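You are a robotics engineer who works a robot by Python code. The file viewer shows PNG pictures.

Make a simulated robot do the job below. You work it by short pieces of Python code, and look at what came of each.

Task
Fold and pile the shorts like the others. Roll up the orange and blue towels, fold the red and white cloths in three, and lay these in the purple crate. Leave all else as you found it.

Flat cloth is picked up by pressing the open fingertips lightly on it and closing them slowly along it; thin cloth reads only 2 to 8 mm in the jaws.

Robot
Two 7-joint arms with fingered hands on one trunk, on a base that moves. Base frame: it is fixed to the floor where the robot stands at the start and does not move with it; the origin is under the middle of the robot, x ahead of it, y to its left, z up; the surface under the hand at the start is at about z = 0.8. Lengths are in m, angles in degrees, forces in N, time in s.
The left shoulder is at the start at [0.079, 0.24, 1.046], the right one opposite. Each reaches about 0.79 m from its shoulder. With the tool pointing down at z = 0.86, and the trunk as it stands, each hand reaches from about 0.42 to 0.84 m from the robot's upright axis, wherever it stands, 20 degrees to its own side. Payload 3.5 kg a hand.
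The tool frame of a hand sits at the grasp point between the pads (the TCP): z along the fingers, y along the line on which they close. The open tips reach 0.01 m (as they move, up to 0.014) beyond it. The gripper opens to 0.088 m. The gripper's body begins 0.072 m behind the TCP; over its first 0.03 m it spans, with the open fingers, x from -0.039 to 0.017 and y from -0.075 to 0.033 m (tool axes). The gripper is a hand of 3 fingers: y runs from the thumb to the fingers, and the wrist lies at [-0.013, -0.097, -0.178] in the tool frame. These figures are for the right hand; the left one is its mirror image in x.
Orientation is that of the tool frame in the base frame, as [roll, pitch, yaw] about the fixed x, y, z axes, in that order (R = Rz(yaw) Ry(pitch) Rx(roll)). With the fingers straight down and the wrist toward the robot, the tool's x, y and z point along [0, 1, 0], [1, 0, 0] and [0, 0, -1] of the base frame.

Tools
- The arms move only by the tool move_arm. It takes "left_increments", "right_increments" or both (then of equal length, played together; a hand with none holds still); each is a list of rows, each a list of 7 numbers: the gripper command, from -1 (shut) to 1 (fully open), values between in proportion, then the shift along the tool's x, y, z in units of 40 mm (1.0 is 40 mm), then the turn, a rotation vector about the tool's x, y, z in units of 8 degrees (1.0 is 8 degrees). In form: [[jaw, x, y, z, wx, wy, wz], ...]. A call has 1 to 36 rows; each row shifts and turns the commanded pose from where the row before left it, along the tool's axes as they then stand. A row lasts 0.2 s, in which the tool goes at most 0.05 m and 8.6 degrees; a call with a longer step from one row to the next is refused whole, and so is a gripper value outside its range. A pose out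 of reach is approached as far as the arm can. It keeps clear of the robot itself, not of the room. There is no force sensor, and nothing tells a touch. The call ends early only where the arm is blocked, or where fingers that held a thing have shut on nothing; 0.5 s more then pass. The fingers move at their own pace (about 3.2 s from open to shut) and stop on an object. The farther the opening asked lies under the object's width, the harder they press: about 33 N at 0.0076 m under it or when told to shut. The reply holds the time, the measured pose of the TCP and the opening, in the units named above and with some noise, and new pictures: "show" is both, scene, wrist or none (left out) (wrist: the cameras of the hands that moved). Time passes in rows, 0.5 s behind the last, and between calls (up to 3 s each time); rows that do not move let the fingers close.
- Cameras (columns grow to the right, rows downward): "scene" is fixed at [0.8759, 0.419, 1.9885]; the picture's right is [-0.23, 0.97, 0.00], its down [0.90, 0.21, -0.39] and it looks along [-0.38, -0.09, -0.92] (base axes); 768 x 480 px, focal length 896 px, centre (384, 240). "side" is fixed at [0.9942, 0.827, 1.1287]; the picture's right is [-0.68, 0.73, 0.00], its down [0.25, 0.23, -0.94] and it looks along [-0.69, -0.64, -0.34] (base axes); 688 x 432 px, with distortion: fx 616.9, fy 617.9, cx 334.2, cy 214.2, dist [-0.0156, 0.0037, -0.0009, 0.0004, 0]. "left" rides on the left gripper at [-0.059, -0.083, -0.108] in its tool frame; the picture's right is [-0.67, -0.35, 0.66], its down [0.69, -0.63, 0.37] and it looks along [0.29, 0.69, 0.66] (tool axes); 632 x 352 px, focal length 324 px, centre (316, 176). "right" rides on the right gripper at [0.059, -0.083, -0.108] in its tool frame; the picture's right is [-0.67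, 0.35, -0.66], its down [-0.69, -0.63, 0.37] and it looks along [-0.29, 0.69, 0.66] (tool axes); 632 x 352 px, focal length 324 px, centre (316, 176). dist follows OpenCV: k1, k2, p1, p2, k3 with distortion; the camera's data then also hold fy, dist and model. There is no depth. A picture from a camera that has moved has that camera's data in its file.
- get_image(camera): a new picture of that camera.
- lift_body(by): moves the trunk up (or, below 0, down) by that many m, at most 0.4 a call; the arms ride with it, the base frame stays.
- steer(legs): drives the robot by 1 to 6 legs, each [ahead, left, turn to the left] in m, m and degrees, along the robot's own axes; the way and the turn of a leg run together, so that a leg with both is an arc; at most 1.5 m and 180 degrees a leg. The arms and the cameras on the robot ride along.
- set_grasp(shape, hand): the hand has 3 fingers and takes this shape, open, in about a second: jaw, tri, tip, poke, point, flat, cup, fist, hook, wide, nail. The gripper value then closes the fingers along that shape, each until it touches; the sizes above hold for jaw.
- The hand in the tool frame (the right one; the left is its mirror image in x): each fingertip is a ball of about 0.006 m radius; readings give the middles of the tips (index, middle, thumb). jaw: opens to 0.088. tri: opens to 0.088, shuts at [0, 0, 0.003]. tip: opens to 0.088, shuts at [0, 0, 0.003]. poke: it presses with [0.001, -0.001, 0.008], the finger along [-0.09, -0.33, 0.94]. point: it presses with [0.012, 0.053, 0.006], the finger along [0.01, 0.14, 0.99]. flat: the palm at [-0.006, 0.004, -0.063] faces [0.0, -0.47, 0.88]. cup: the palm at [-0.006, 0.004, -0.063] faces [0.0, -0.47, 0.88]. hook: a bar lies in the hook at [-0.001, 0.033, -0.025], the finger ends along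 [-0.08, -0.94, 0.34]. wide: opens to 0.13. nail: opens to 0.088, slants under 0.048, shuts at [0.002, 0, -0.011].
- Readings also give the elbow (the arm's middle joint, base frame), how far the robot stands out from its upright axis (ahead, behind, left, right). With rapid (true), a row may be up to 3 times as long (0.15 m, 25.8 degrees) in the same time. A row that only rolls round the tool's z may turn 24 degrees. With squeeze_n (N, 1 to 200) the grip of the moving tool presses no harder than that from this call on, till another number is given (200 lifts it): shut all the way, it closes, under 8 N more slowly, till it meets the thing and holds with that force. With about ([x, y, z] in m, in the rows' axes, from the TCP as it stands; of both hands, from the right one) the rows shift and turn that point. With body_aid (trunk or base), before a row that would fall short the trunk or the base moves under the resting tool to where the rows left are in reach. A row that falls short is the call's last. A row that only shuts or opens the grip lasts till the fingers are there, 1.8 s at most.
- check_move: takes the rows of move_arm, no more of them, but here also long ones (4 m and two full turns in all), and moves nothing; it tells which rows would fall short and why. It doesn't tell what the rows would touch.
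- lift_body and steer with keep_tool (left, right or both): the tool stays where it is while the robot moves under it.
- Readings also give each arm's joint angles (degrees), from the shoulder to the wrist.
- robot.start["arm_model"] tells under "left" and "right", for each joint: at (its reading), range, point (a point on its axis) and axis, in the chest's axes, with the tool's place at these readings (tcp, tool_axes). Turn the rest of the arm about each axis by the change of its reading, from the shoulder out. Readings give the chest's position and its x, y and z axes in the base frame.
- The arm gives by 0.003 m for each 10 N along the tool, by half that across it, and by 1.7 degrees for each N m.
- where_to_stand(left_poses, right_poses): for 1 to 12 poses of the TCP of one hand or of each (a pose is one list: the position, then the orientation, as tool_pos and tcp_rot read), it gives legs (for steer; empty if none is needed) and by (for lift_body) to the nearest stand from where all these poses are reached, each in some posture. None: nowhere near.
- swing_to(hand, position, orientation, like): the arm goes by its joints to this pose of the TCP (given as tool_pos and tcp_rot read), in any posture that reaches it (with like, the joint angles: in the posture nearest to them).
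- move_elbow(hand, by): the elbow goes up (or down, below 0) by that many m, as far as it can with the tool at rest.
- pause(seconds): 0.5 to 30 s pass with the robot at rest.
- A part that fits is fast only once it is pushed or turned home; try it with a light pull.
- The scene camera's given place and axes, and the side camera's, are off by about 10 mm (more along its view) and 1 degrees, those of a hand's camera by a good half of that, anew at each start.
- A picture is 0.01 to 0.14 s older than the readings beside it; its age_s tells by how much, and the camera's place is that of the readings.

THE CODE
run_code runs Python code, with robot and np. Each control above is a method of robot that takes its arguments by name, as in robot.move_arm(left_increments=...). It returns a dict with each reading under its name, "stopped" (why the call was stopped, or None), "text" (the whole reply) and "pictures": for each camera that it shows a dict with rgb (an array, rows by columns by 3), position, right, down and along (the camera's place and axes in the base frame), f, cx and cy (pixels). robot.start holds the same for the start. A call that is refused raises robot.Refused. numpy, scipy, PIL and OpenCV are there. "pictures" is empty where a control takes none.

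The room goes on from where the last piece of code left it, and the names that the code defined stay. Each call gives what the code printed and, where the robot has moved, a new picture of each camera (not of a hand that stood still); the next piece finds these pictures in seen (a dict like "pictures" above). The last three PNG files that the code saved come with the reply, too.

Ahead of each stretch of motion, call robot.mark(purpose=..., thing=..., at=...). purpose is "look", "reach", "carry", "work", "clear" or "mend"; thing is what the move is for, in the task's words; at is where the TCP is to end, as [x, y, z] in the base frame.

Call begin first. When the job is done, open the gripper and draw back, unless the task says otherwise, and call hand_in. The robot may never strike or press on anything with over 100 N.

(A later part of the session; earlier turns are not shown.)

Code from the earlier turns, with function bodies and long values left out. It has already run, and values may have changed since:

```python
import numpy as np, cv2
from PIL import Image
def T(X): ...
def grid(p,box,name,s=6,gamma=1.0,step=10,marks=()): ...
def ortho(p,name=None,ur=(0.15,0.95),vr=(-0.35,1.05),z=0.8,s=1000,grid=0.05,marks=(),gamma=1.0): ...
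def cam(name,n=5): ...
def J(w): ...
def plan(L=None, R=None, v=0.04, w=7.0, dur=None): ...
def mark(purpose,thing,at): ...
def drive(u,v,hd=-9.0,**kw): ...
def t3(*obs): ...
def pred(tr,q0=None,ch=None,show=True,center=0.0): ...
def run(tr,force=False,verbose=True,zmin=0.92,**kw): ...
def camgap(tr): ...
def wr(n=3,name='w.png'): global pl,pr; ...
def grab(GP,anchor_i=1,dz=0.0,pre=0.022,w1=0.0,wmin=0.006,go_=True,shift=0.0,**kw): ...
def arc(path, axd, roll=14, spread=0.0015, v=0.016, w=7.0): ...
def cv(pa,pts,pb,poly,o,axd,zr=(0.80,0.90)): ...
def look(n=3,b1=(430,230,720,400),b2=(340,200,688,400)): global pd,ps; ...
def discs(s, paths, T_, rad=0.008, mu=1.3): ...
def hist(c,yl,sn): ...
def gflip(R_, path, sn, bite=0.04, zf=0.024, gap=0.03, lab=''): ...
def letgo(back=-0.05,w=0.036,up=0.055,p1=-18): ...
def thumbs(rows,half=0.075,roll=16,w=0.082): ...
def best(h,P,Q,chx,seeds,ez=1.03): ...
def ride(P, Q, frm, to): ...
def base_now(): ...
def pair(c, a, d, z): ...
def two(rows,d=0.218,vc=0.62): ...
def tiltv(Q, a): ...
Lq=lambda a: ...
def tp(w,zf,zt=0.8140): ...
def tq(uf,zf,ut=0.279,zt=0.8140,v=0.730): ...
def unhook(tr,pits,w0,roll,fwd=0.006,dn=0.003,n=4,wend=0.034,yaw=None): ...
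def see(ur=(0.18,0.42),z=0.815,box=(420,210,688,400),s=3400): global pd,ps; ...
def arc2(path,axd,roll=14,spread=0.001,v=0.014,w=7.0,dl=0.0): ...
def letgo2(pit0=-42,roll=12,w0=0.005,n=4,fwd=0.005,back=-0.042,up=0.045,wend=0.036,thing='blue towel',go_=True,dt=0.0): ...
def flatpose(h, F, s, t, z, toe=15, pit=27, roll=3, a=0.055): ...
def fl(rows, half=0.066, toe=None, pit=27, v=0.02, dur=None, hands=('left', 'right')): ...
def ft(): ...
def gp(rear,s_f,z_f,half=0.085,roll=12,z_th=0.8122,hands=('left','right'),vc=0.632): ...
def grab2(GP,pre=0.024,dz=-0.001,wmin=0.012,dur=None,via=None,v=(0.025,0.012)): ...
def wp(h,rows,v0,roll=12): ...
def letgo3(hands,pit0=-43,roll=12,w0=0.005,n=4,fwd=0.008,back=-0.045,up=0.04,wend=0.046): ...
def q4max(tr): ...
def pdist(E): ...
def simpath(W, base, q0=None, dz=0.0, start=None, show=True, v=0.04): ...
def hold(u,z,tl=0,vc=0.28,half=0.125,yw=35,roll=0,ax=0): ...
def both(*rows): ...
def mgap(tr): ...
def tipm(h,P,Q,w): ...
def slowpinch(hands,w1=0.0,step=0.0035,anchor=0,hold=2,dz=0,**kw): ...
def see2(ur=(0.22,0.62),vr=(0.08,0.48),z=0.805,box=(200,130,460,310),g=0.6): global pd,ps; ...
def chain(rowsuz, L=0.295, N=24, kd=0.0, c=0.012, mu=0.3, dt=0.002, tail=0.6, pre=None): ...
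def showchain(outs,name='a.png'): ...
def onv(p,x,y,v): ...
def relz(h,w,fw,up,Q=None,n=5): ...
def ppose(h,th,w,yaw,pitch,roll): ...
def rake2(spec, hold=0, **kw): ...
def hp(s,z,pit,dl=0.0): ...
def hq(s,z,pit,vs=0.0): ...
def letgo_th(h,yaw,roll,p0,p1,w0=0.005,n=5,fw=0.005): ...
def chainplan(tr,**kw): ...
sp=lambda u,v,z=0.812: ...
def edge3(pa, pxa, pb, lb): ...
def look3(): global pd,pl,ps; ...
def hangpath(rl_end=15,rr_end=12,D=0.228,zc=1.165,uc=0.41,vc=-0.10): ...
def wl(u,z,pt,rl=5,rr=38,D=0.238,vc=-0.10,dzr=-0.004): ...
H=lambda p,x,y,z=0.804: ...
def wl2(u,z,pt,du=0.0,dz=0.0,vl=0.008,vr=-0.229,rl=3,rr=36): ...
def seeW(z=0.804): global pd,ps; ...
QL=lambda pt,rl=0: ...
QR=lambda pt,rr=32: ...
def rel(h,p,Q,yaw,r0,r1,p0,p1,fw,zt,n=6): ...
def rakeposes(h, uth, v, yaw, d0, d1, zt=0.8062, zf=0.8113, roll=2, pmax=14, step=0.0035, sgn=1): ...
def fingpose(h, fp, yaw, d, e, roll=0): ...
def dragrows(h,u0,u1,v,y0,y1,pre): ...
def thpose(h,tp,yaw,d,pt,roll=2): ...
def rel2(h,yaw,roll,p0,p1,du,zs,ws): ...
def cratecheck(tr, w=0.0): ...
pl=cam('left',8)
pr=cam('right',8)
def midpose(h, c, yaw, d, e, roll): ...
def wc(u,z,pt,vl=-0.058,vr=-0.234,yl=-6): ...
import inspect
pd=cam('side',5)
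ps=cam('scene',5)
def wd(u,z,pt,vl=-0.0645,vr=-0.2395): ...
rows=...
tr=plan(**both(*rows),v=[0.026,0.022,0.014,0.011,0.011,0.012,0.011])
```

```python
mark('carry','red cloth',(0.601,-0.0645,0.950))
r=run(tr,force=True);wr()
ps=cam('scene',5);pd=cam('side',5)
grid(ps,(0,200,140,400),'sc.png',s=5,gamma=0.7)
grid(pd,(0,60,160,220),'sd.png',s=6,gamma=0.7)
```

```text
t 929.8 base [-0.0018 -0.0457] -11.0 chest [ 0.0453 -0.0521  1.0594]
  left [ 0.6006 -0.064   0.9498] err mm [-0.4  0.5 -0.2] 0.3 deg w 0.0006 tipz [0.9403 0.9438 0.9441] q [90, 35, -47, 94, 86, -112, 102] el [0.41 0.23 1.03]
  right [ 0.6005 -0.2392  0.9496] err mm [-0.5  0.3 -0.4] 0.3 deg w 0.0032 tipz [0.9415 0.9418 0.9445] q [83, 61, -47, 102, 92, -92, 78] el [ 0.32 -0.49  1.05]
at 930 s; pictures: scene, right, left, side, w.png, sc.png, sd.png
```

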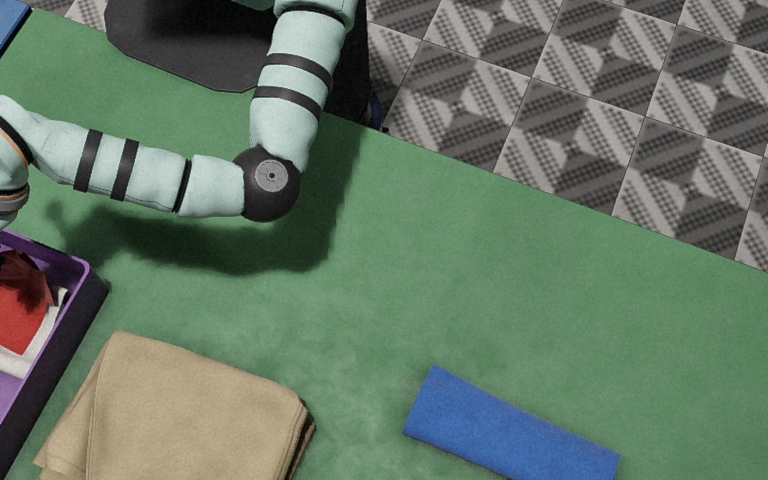

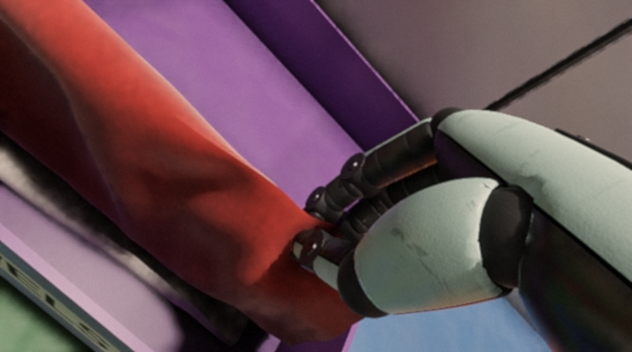

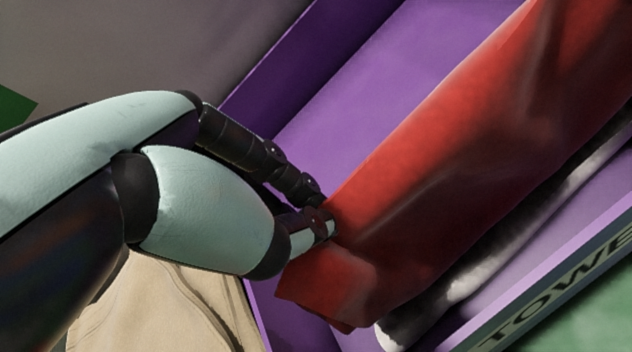

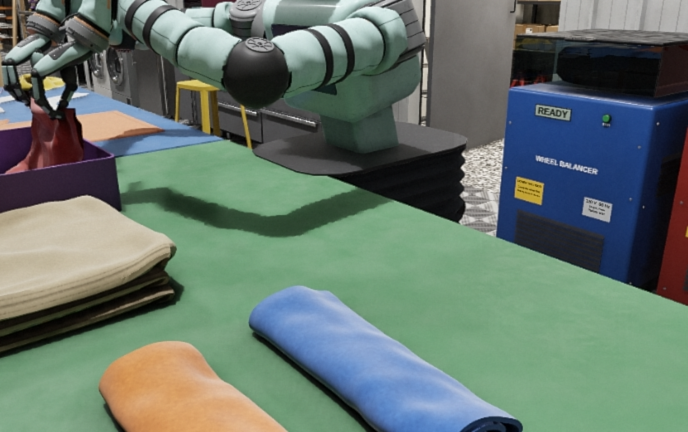

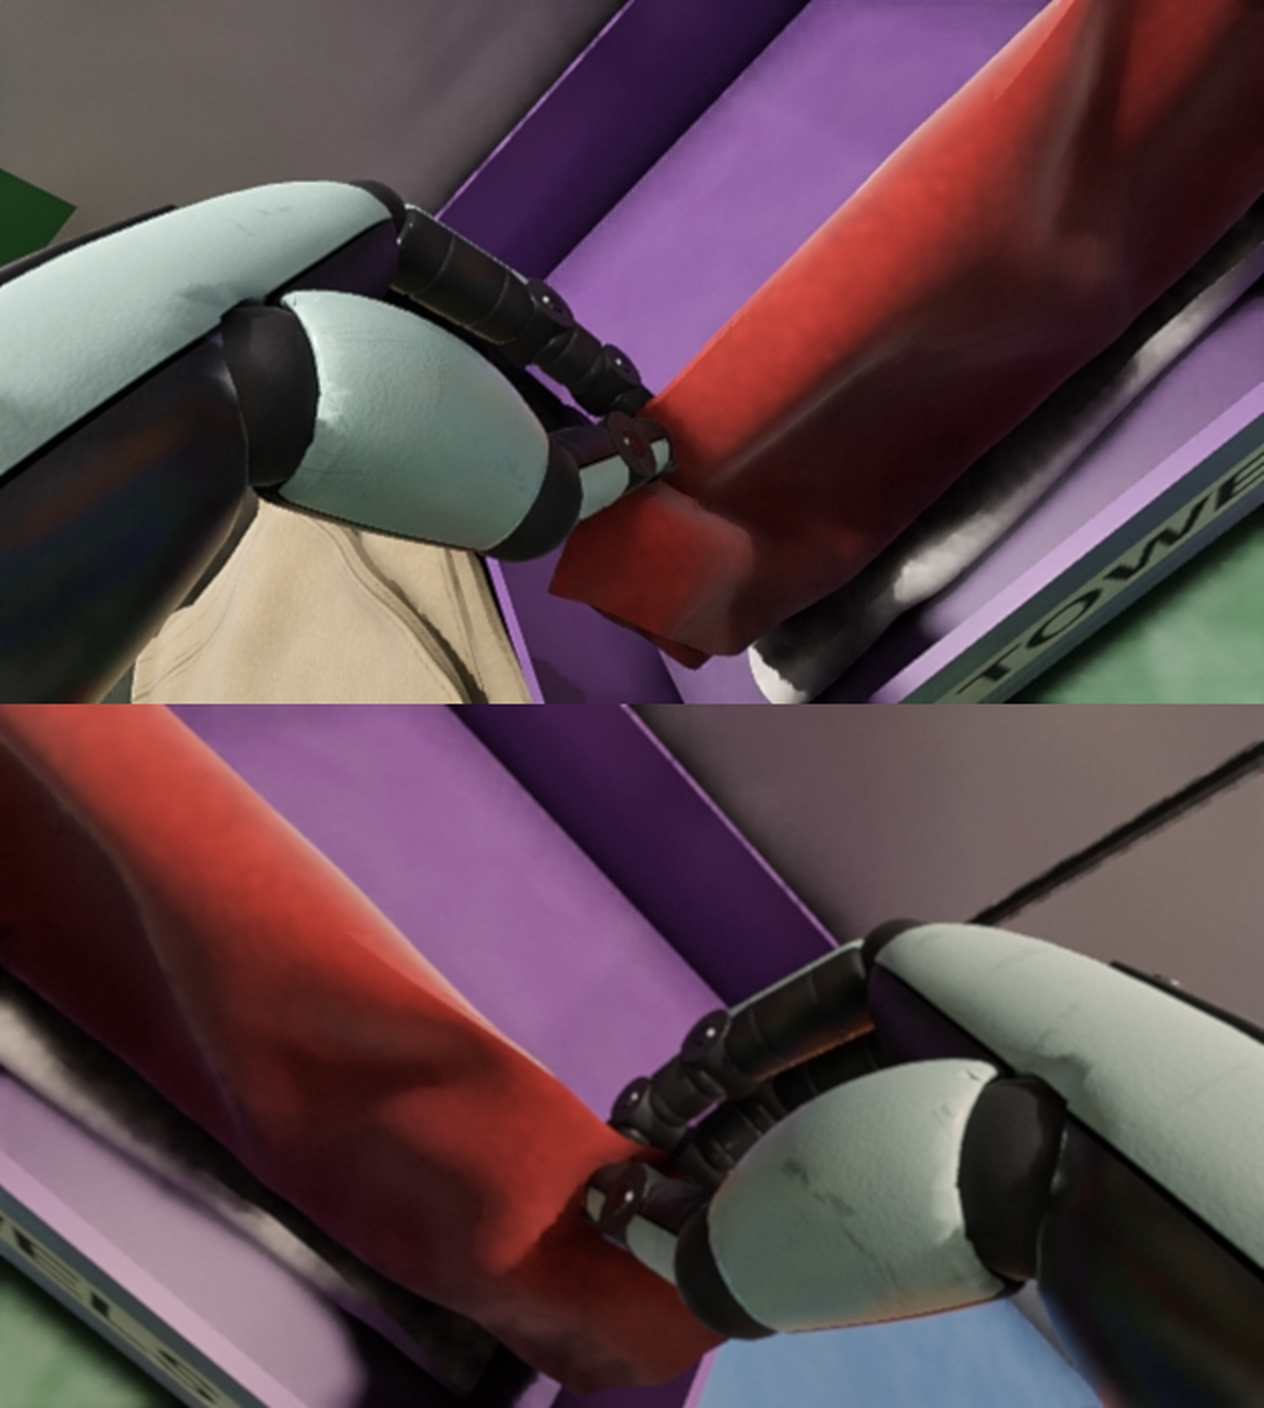

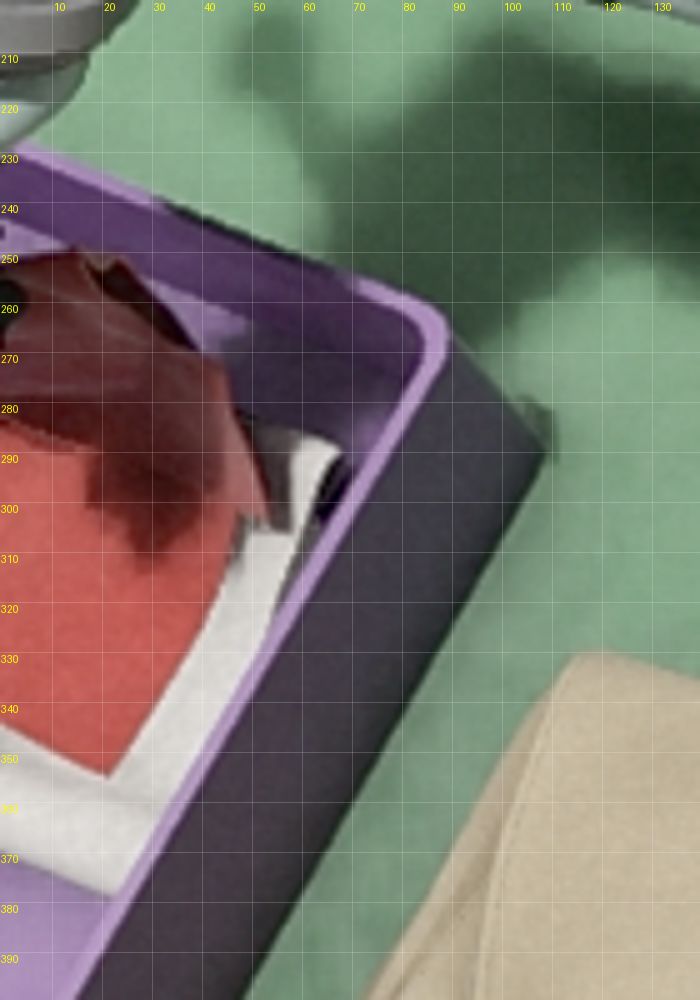

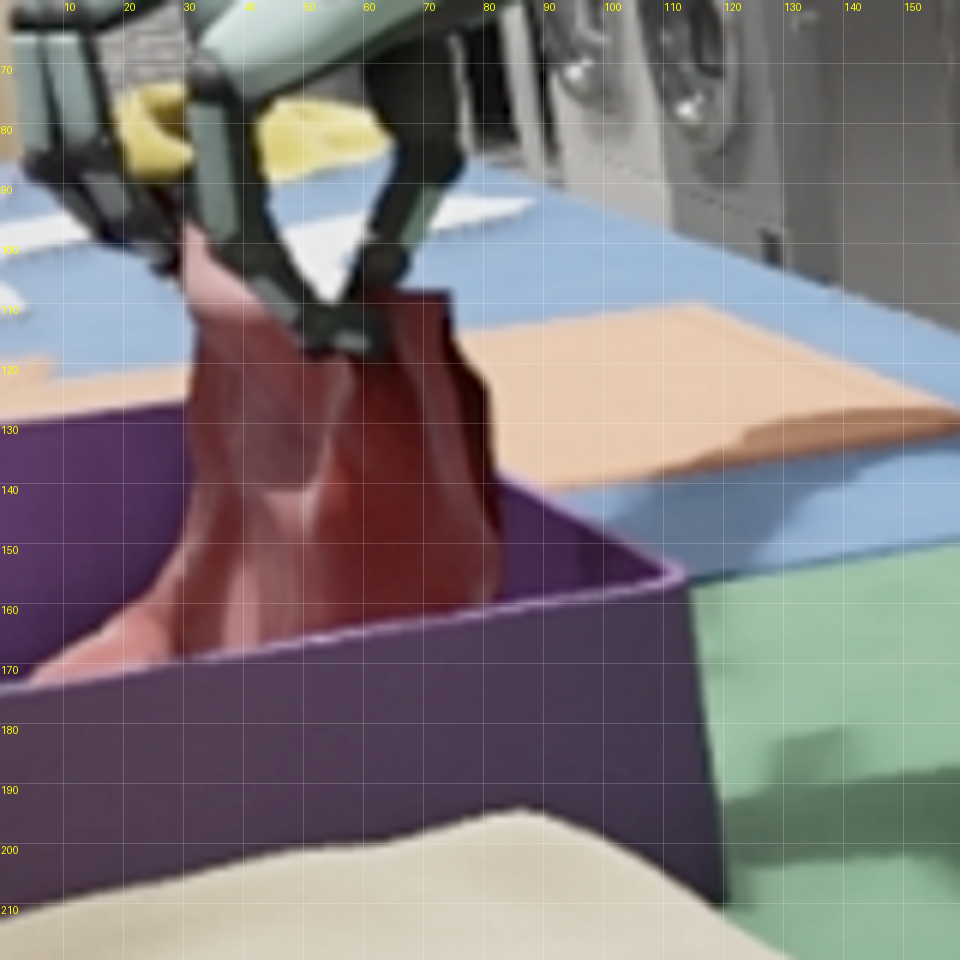

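```python
print(H(ps,21,355,0.824),H(ps,0,344,0.824),H(ps,52,302,0.832),H(ps,23,379,0.815),H(ps,0,283,0.826))
for v in (-0.1,-0.18,-0.24,-0.28):
    print(v,[np.round(onv(pd,x,y,v),3) for x,y in ((4,172),(22,160),(29,148))])
b=ortho(pl,None,(0.53,0.80),(-0.33,0.04),z=0.826,s=2000,gamma=0.6,grid=0.02)
c=ortho(pr,None,(0.53,0.80),(-0.33,0.04),z=0.826,s=2000,gamma=0.6,grid=0.02)
Image.fromarray(np.concatenate([np.array(b),np.array(c)],0)).save('bc.png')
```

```text
[ 0.6848 -0.0296  0.824 ] [ 0.682  -0.0636  0.824 ] [ 0.6055 -0.0247  0.832 ] [ 0.7115 -0.0146  0.815 ] [ 0.6068 -0.1081  0.826 ]
-0.1 [array([ 0.689, -0.1  ,  0.864]), array([ 0.66 , -0.1  ,  0.879]), array([ 0.646, -0.1  ,  0.896])]
-0.18 [array([ 0.676, -0.18 ,  0.844]), array([ 0.644, -0.18 ,  0.86 ]), array([ 0.63 , -0.18 ,  0.879])]
-0.24 [array([ 0.666, -0.24 ,  0.829]), array([ 0.632, -0.24 ,  0.846]), array([ 0.617, -0.24 ,  0.865])]
-0.28 [array([ 0.659, -0.28 ,  0.819]), array([ 0.625, -0.28 ,  0.836]), array([ 0.609, -0.28 ,  0.857])]
at 930 s; pictures: bc.png
```

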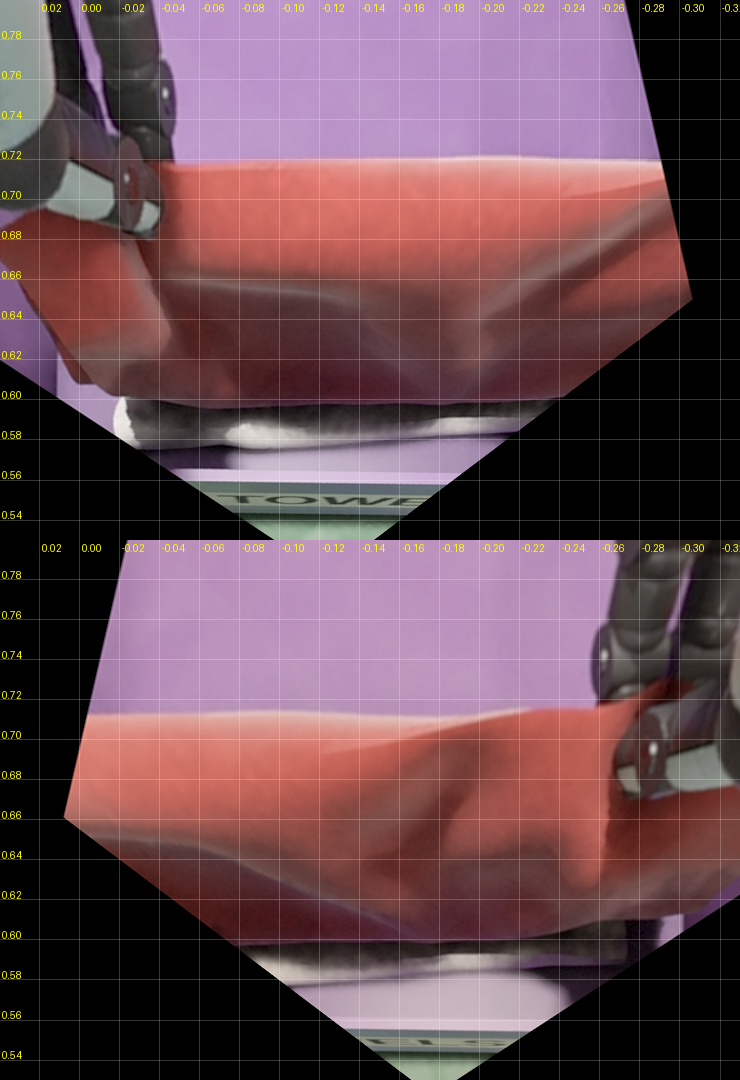

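```python
rows=[wd(0.640,0.940,-3),wd(0.674,0.913,-7),wd(0.696,0.880,-11),wd(0.705,0.856,-14),wd(0.707,0.840,-15)]
tr=plan(**both(*rows),v=[0.014,0.015,0.014,0.011,0.008])
print({h:len(x) for h,x in tr.items()},mgap(tr),camgap(tr).min(),q4max(tr),cratecheck(tr));q=pred(tr)
```

```text
{'left': 15, 'right': 15} 0.03109198909752647 0.08709198909752647 {'left': np.float64(91.9), 'right': np.float64(99.2)} {'left': (np.float64(0.0535), ('left', 14, 8)), 'right': (np.float64(0.0411), ('right', 14, 8))}
 pred left q [97, 13, -45, 27, 79, -85, 55] el end [0.41 0.11 1.03] min z 1.02 v 0.11..0.23 err 0.0002
 pred right q [90, 33, -50, 42, 93, -86, 43] el end [ 0.39 -0.36  1.02] min z 1.02 v -0.48..-0.36 err 0.0002
at 930 s; pictures: none, as the robot has not moved
```

```python
rows=[wd(0.640,0.940,-3),wd(0.674,0.913,-7),wd(0.696,0.880,-10),wd(0.705,0.856,-12),wd(0.707,0.841,-13)]
tr=plan(**both(*rows),v=[0.014,0.015,0.014,0.011,0.008])
mark('work','red cloth',(0.707,-0.0645,0.841))
r=run(tr,force=True);wr()
ps=cam('scene',5)
grid(ps,(0,200,140,400),'sc.png',s=5,gamma=0.7)
```

```text
t 934.1 base [-0.0018 -0.0457] -11.0 chest [ 0.0461 -0.0519  1.0594]
  left [ 0.7068 -0.0628  0.8407] err mm [-0.2  1.7 -0.3] 0.2 deg w 0.0 tipz [0.8299 0.8348 0.8352] q [93, 16, -46, 38, 78, -87, 61] el [0.41 0.13 1.02]
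  right [ 0.7077 -0.2398  0.8409] err mm [ 0.7 -0.3 -0.1] 0.4 deg w 0.0032 tipz [0.831  0.8323 0.8358] q [88, 36, -50, 49, 91, -85, 46] el [ 0.38 -0.37  1.02]
at 934 s; pictures: scene, right, left, side, w.png, sc.png
```

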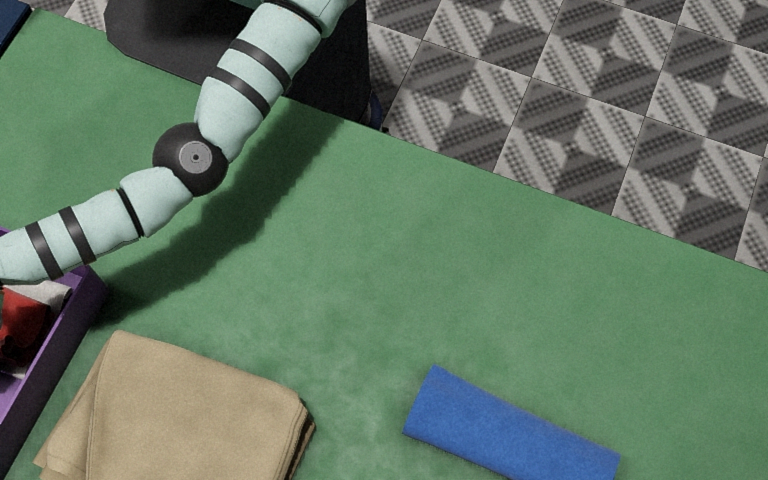

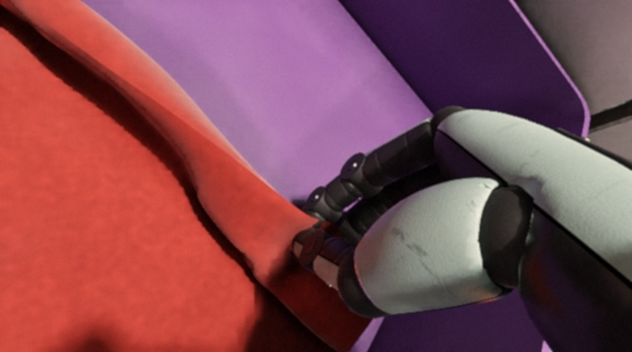

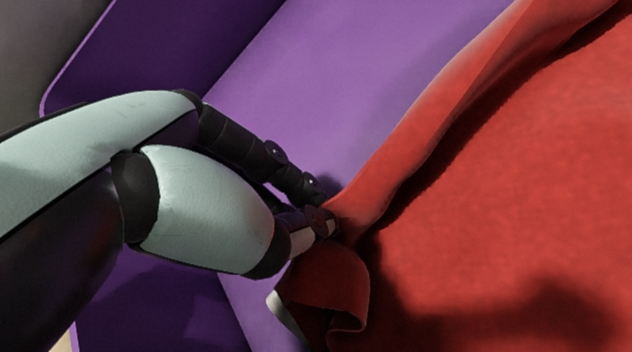

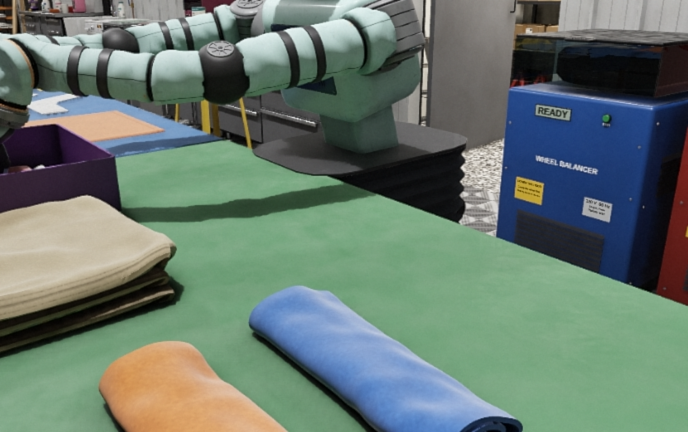

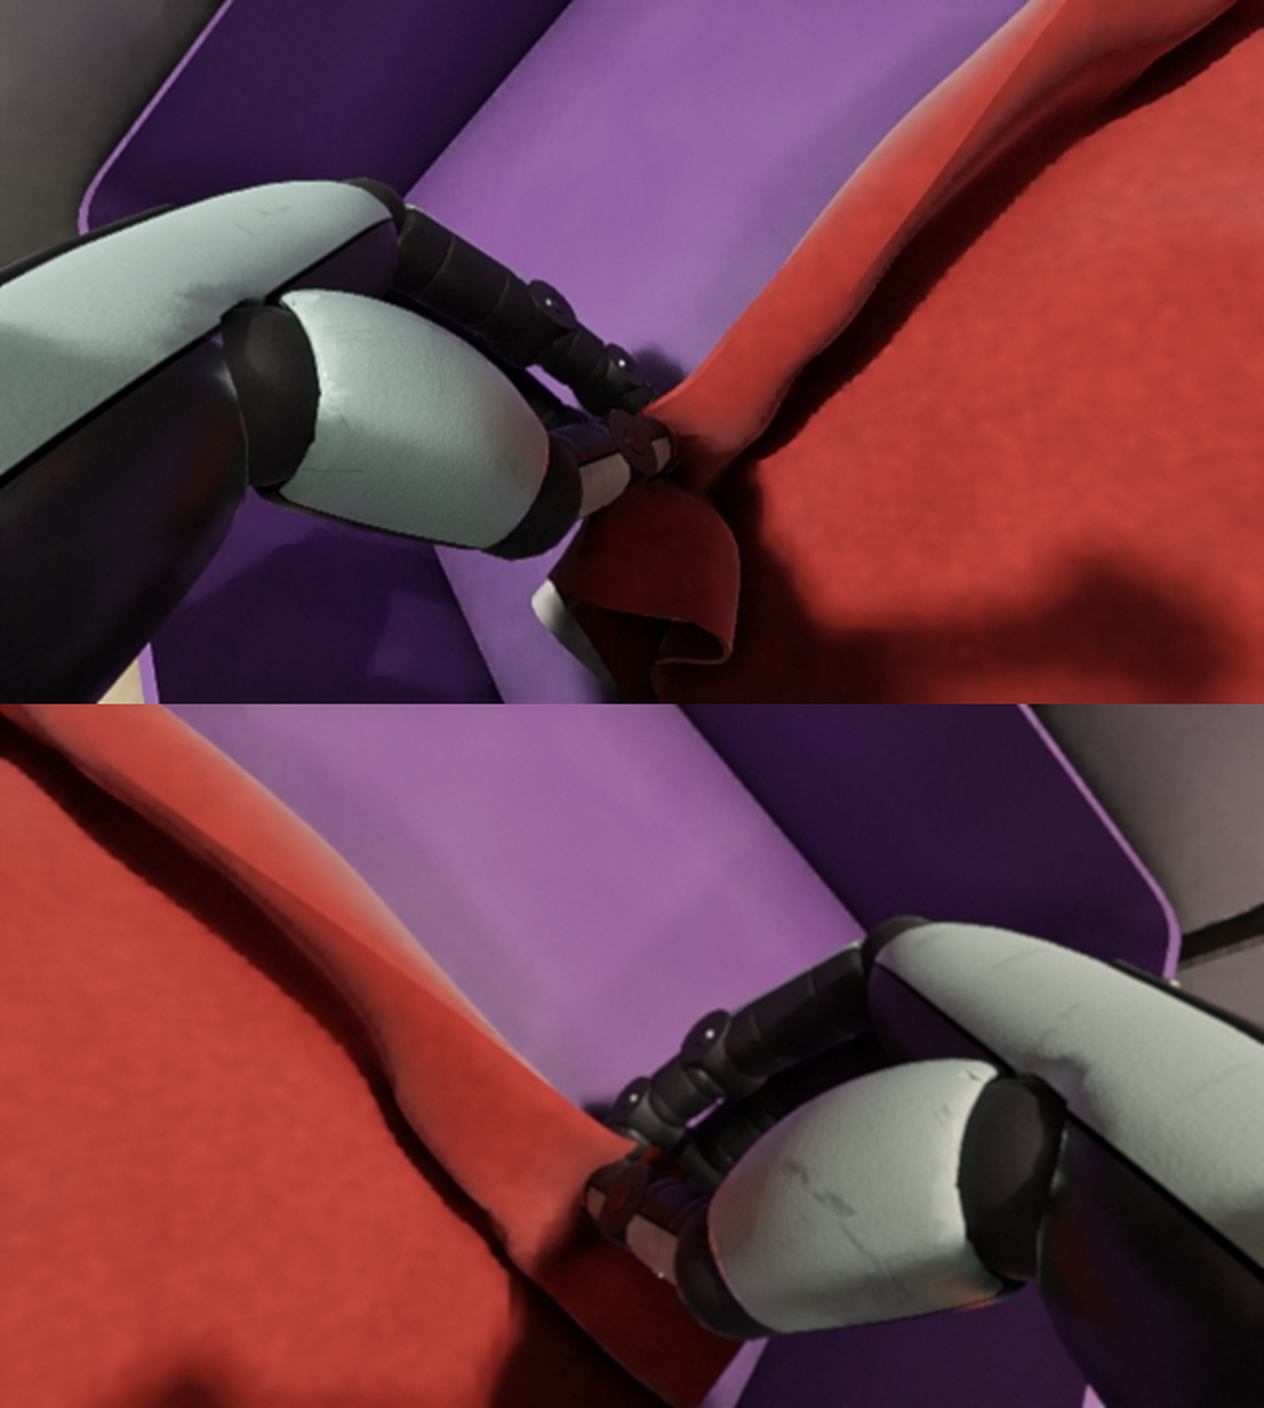

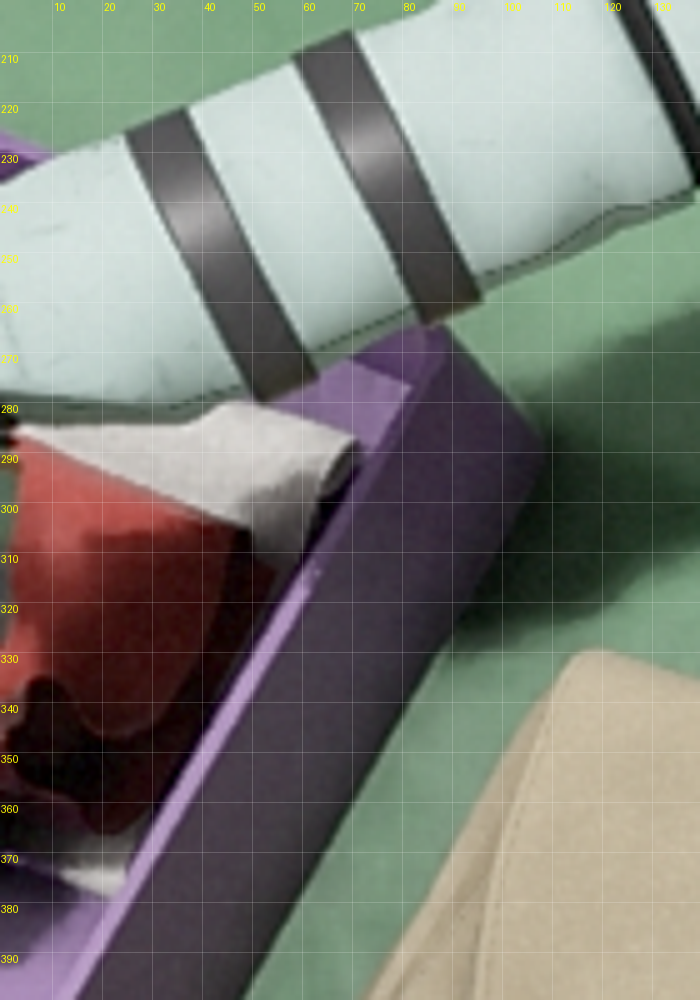

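```python
b=ortho(pl,None,(0.58,0.78),(-0.30,0.04),z=0.835,s=3000,gamma=0.6,grid=0.02)
c=ortho(pr,None,(0.58,0.78),(-0.33,0.01),z=0.835,s=3000,gamma=0.6,grid=0.02)
Image.fromarray(np.concatenate([np.array(b),np.array(c)],0)).save('bc.png')
pd=cam('side',5);grid(pd,(0,130,130,215),'sd.png',s=9,gamma=0.6)
print(H(ps,49,305,0.828),H(ps,3,286,0.828),H(ps,22,366,0.83))
```

```text
Traceback (most recent call last):
  File "code410", line 3, in <module>
    Image.fromarray(np.concatenate([np.array(b),np.array(c)],0)).save('bc.png')
                    ~~~~~~~~~~~~~~^^^^^^^^^^^^^^^^^^^^^^^^^^^^^
ValueError: all the input array dimensions except for the concatenation axis must match exactly, but along dimension 1, the array at index 0 has size 1020 and the array at index 1 has size 1021
at 934 s; pictures: none, as the robot has not moved
```

```python
Image.fromarray(np.concatenate([np.array(b)[:,:1020],np.array(c)[:,:1020]],0)).save('bc.png')
pd=cam('side',5);grid(pd,(0,130,130,215),'sd.png',s=9,gamma=0.6)
print(H(ps,49,305,0.828),H(ps,3,286,0.828),H(ps,22,366,0.83))
```

```text
[ 0.6101 -0.0283  0.828 ] [ 0.6094 -0.1008  0.828 ] [ 0.6979 -0.0177  0.83  ]
at 934 s; pictures: bc.png, sd.png
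```

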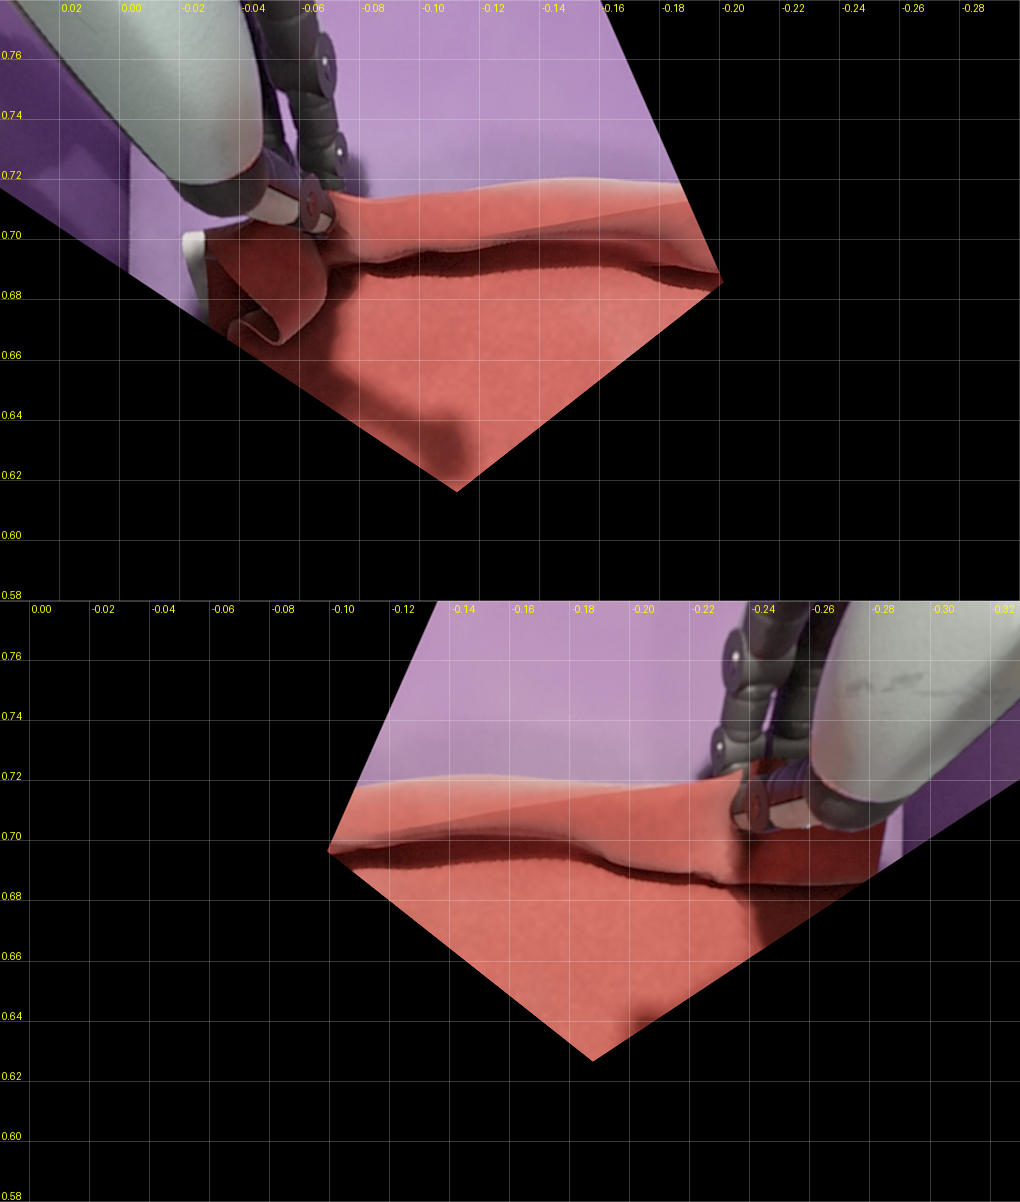

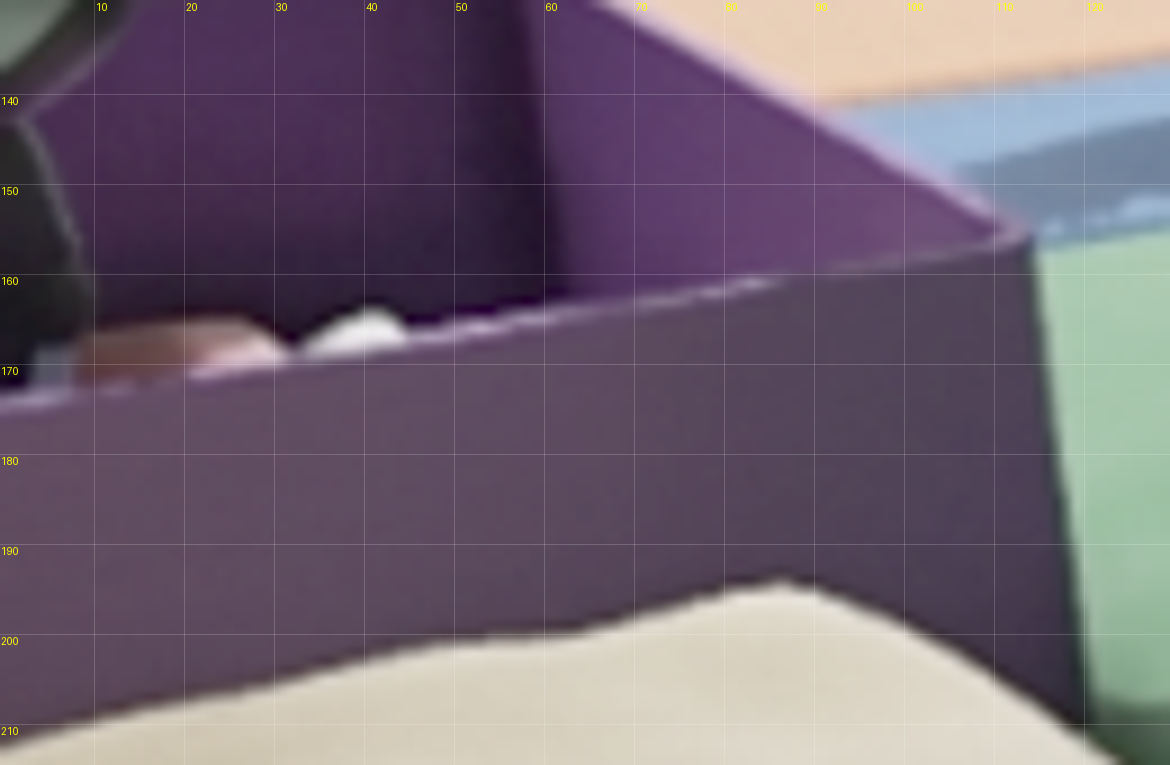

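```python
rows=[wd(0.721,0.840,-10)]
tr=plan(**both(*rows),v=0.006)
print({h:len(x) for h,x in tr.items()},mgap(tr),camgap(tr).min(),cratecheck(tr));q=pred(tr)
mark('work','red cloth',(0.721,-0.0645,0.840))
r=run(tr,force=True);wr()
ps=cam('scene',5)
grid(ps,(0,200,140,400),'sc.png',s=5,gamma=0.7)
```

```text
{'left': 4, 'right': 4} 0.03233355950957423 0.08833355950957424 {'left': (np.float64(0.0539), ('left', 2, 8)), 'right': (np.float64(0.0417), ('right', 2, 8))}
 pred left q [95, 14, -46, 31, 75, -81, 55] el end [0.41 0.12 1.02] min z 1.02 v 0.12..0.12 err 0.0002
 pred right q [88, 33, -50, 44, 88, -80, 42] el end [ 0.39 -0.36  1.01] min z 1.01 v -0.37..-0.36 err 0.0002
t 936.1 base [-0.0018 -0.0457] -11.0 chest [ 0.0461 -0.0521  1.0594]
  left [ 0.7212 -0.0634  0.8403] err mm [0.2 1.1 0.3] 0.3 deg w 0.0 tipz [0.8298 0.8339 0.8349] q [95, 15, -46, 33, 75, -82, 57] el [0.41 0.12 1.02]
  right [ 0.7206 -0.2394  0.8397] err mm [-0.4  0.1 -0.3] 0.1 deg w 0.0032 tipz [0.8302 0.8312 0.8346] q [88, 34, -50, 46, 88, -81, 44] el [ 0.38 -0.37  1.02]
at 936 s; pictures: scene, right, left, side, w.png, sc.png
```

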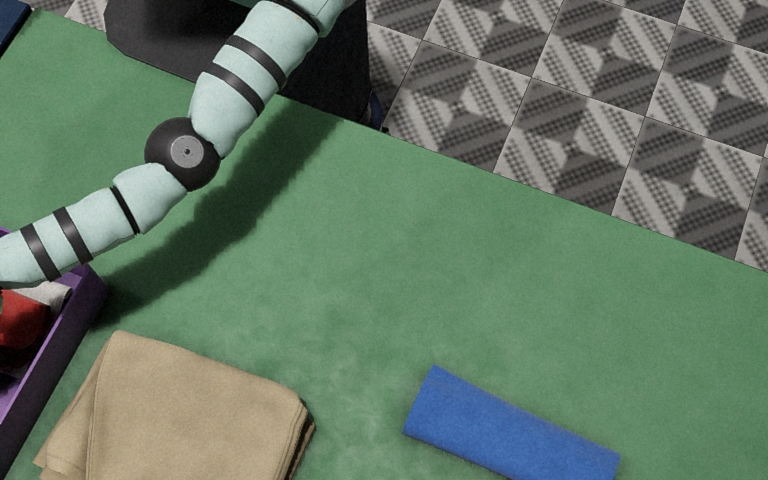

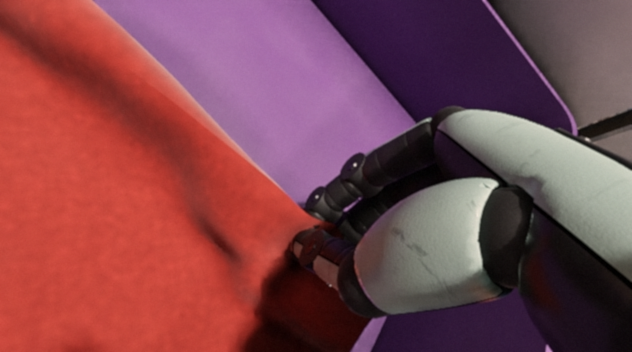

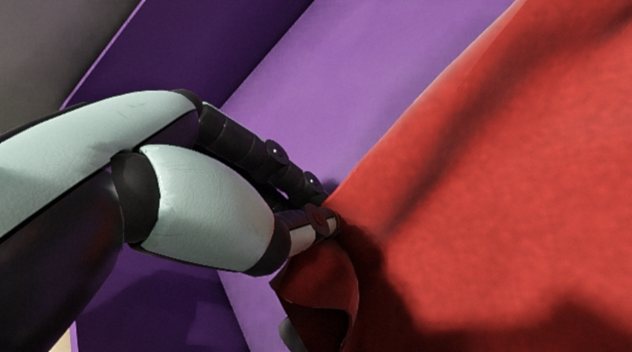

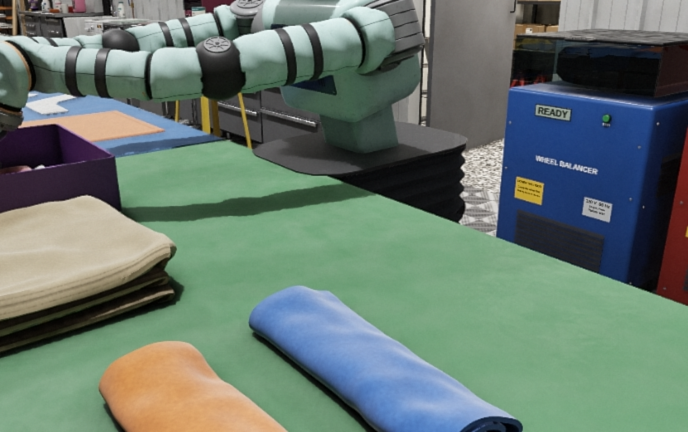

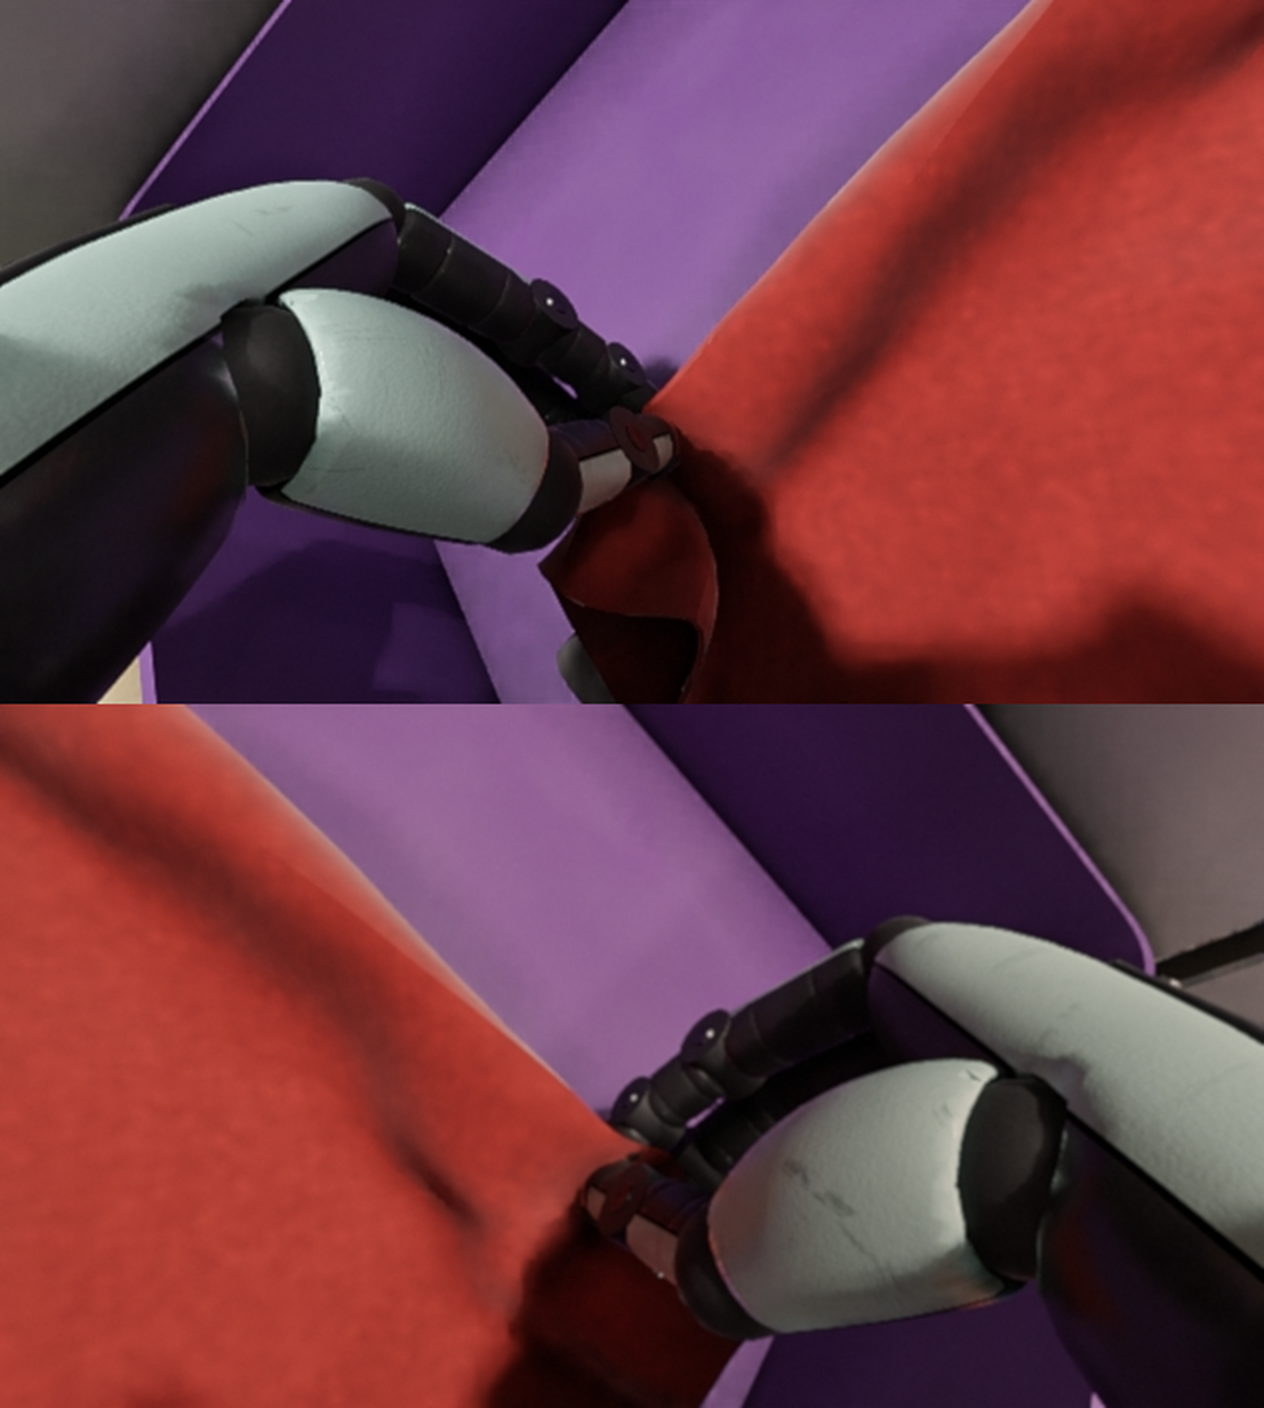

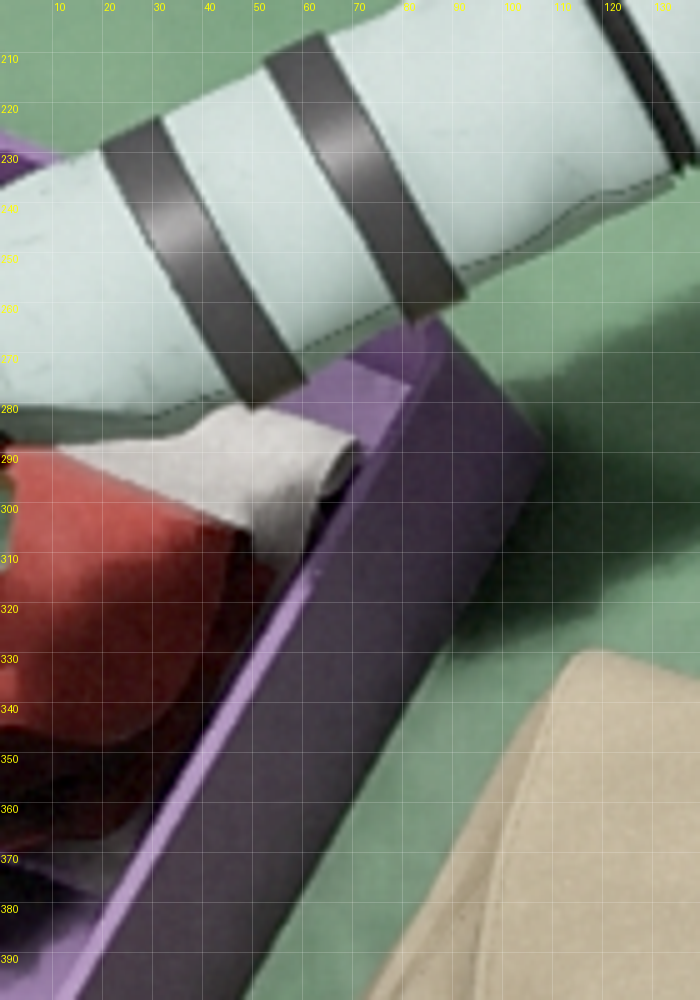

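```python
du=[0.0,0.002,0.006,0.010,0.013,0.015];zs=[0.839,0.837,0.835,0.834,0.835,0.840];ws=[0.003,0.006,0.011,0.017,0.022,0.028]
tr={'left':rel2('left',-6,-6,-10,0,du,zs,ws),'right':rel2('right',6,6,-10,0,du,zs,ws)}
j=J(0.046)
def wj(u,z,pt,vl,vr,j): 
    a,b=wc(u,z,pt,vl,vr);return (a[0],a[1],j),(b[0],b[1],j)
tr=chainplan(tr,**both(wj(0.748,0.885,0,-0.064,-0.2395,j),wj(0.70,0.935,-6,-0.05,-0.245,j),wj(0.64,0.955,-12,-0.04,-0.25,j)),v=[0.018,0.025,0.025])
print({h:len(x) for h,x in tr.items()},mgap(tr),camgap(tr).min(),cratecheck(tr),q4max(tr));q=pred(tr)
for p,Q,j_ in tr['left']: print(np.round(T(p),3),end=' ')
```

```text
{'left': 16, 'right': 16} 0.03424940665014327 0.09024940665014326 {'left': (np.float64(0.0444), ('left', 4, 12)), 'right': (np.float64(0.0369), ('right', 4, 12))} {'left': np.float64(72.2), 'right': np.float64(76.5)}
 pred left q [93, 31, -43, 72, 95, -114, 87] el end [0.42 0.2  1.04] min z 1.01 v 0.12..0.20 err 0.0003
 pred right q [91, 51, -49, 76, 105, -102, 67] el end [ 0.36 -0.44  1.06] min z 1.00 v -0.44..-0.37 err 0.0003
[ 0.722 -0.065  0.84 ] [ 0.726 -0.065  0.838] [ 0.732 -0.065  0.836] [ 0.739 -0.065  0.836] [ 0.745 -0.066  0.837] [ 0.75  -0.066  0.842] [ 0.75  -0.066  0.848] [ 0.749 -0.065  0.863] [ 0.748 -0.064  0.88 ] [ 0.744 -0.062  0.896] [ 0.728 -0.057  0.914] [ 0.708 -0.052  0.93 ] [ 0.69  -0.048  0.94 ] [ 0.668 -0.044  0.947] [ 0.648 -0.041  0.953] [ 0.64  -0.04   0.955]
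at 936 s; pictures: none, as the robot has not moved
```

```python
mark('clear','red cloth',(0.64,-0.04,0.955))
r=run(tr,force=True);wr()
ps=cam('scene',5)
grid(ps,(0,200,140,420),'sc.png',s=5,gamma=0.7)
b=ortho(pl,None,(0.54,0.80),(-0.33,0.04),z=0.83,s=2500,gamma=0.6,grid=0.02)
c=ortho(pr,None,(0.54,0.80),(-0.33,0.04),z=0.83,s=2500,gamma=0.6,grid=0.02)
Image.fromarray(np.concatenate([np.array(b),np.array(c)],0)).save('bc.png')
```

```text
t 940.5 base [-0.0018 -0.0457] -11.0 chest [ 0.0455 -0.052   1.0602]
  left [ 0.6393 -0.0393  0.955 ] err mm [-0.7  0.7  0. ] 0.2 deg w 0.0464 tipz [0.9408 0.9385 0.953 ] q [94, 32, -44, 73, 96, -114, 88] el [0.41 0.21 1.04]
  right [ 0.6403 -0.25    0.9557] err mm [ 0.3 -0.   0.7] 0.3 deg w 0.0461 tipz [0.9396 0.94   0.9533] q [90, 51, -48, 77, 105, -103, 68] el [ 0.35 -0.44  1.06]
at 941 s; pictures: scene, right, left, side, w.png, sc.png, bc.png
```

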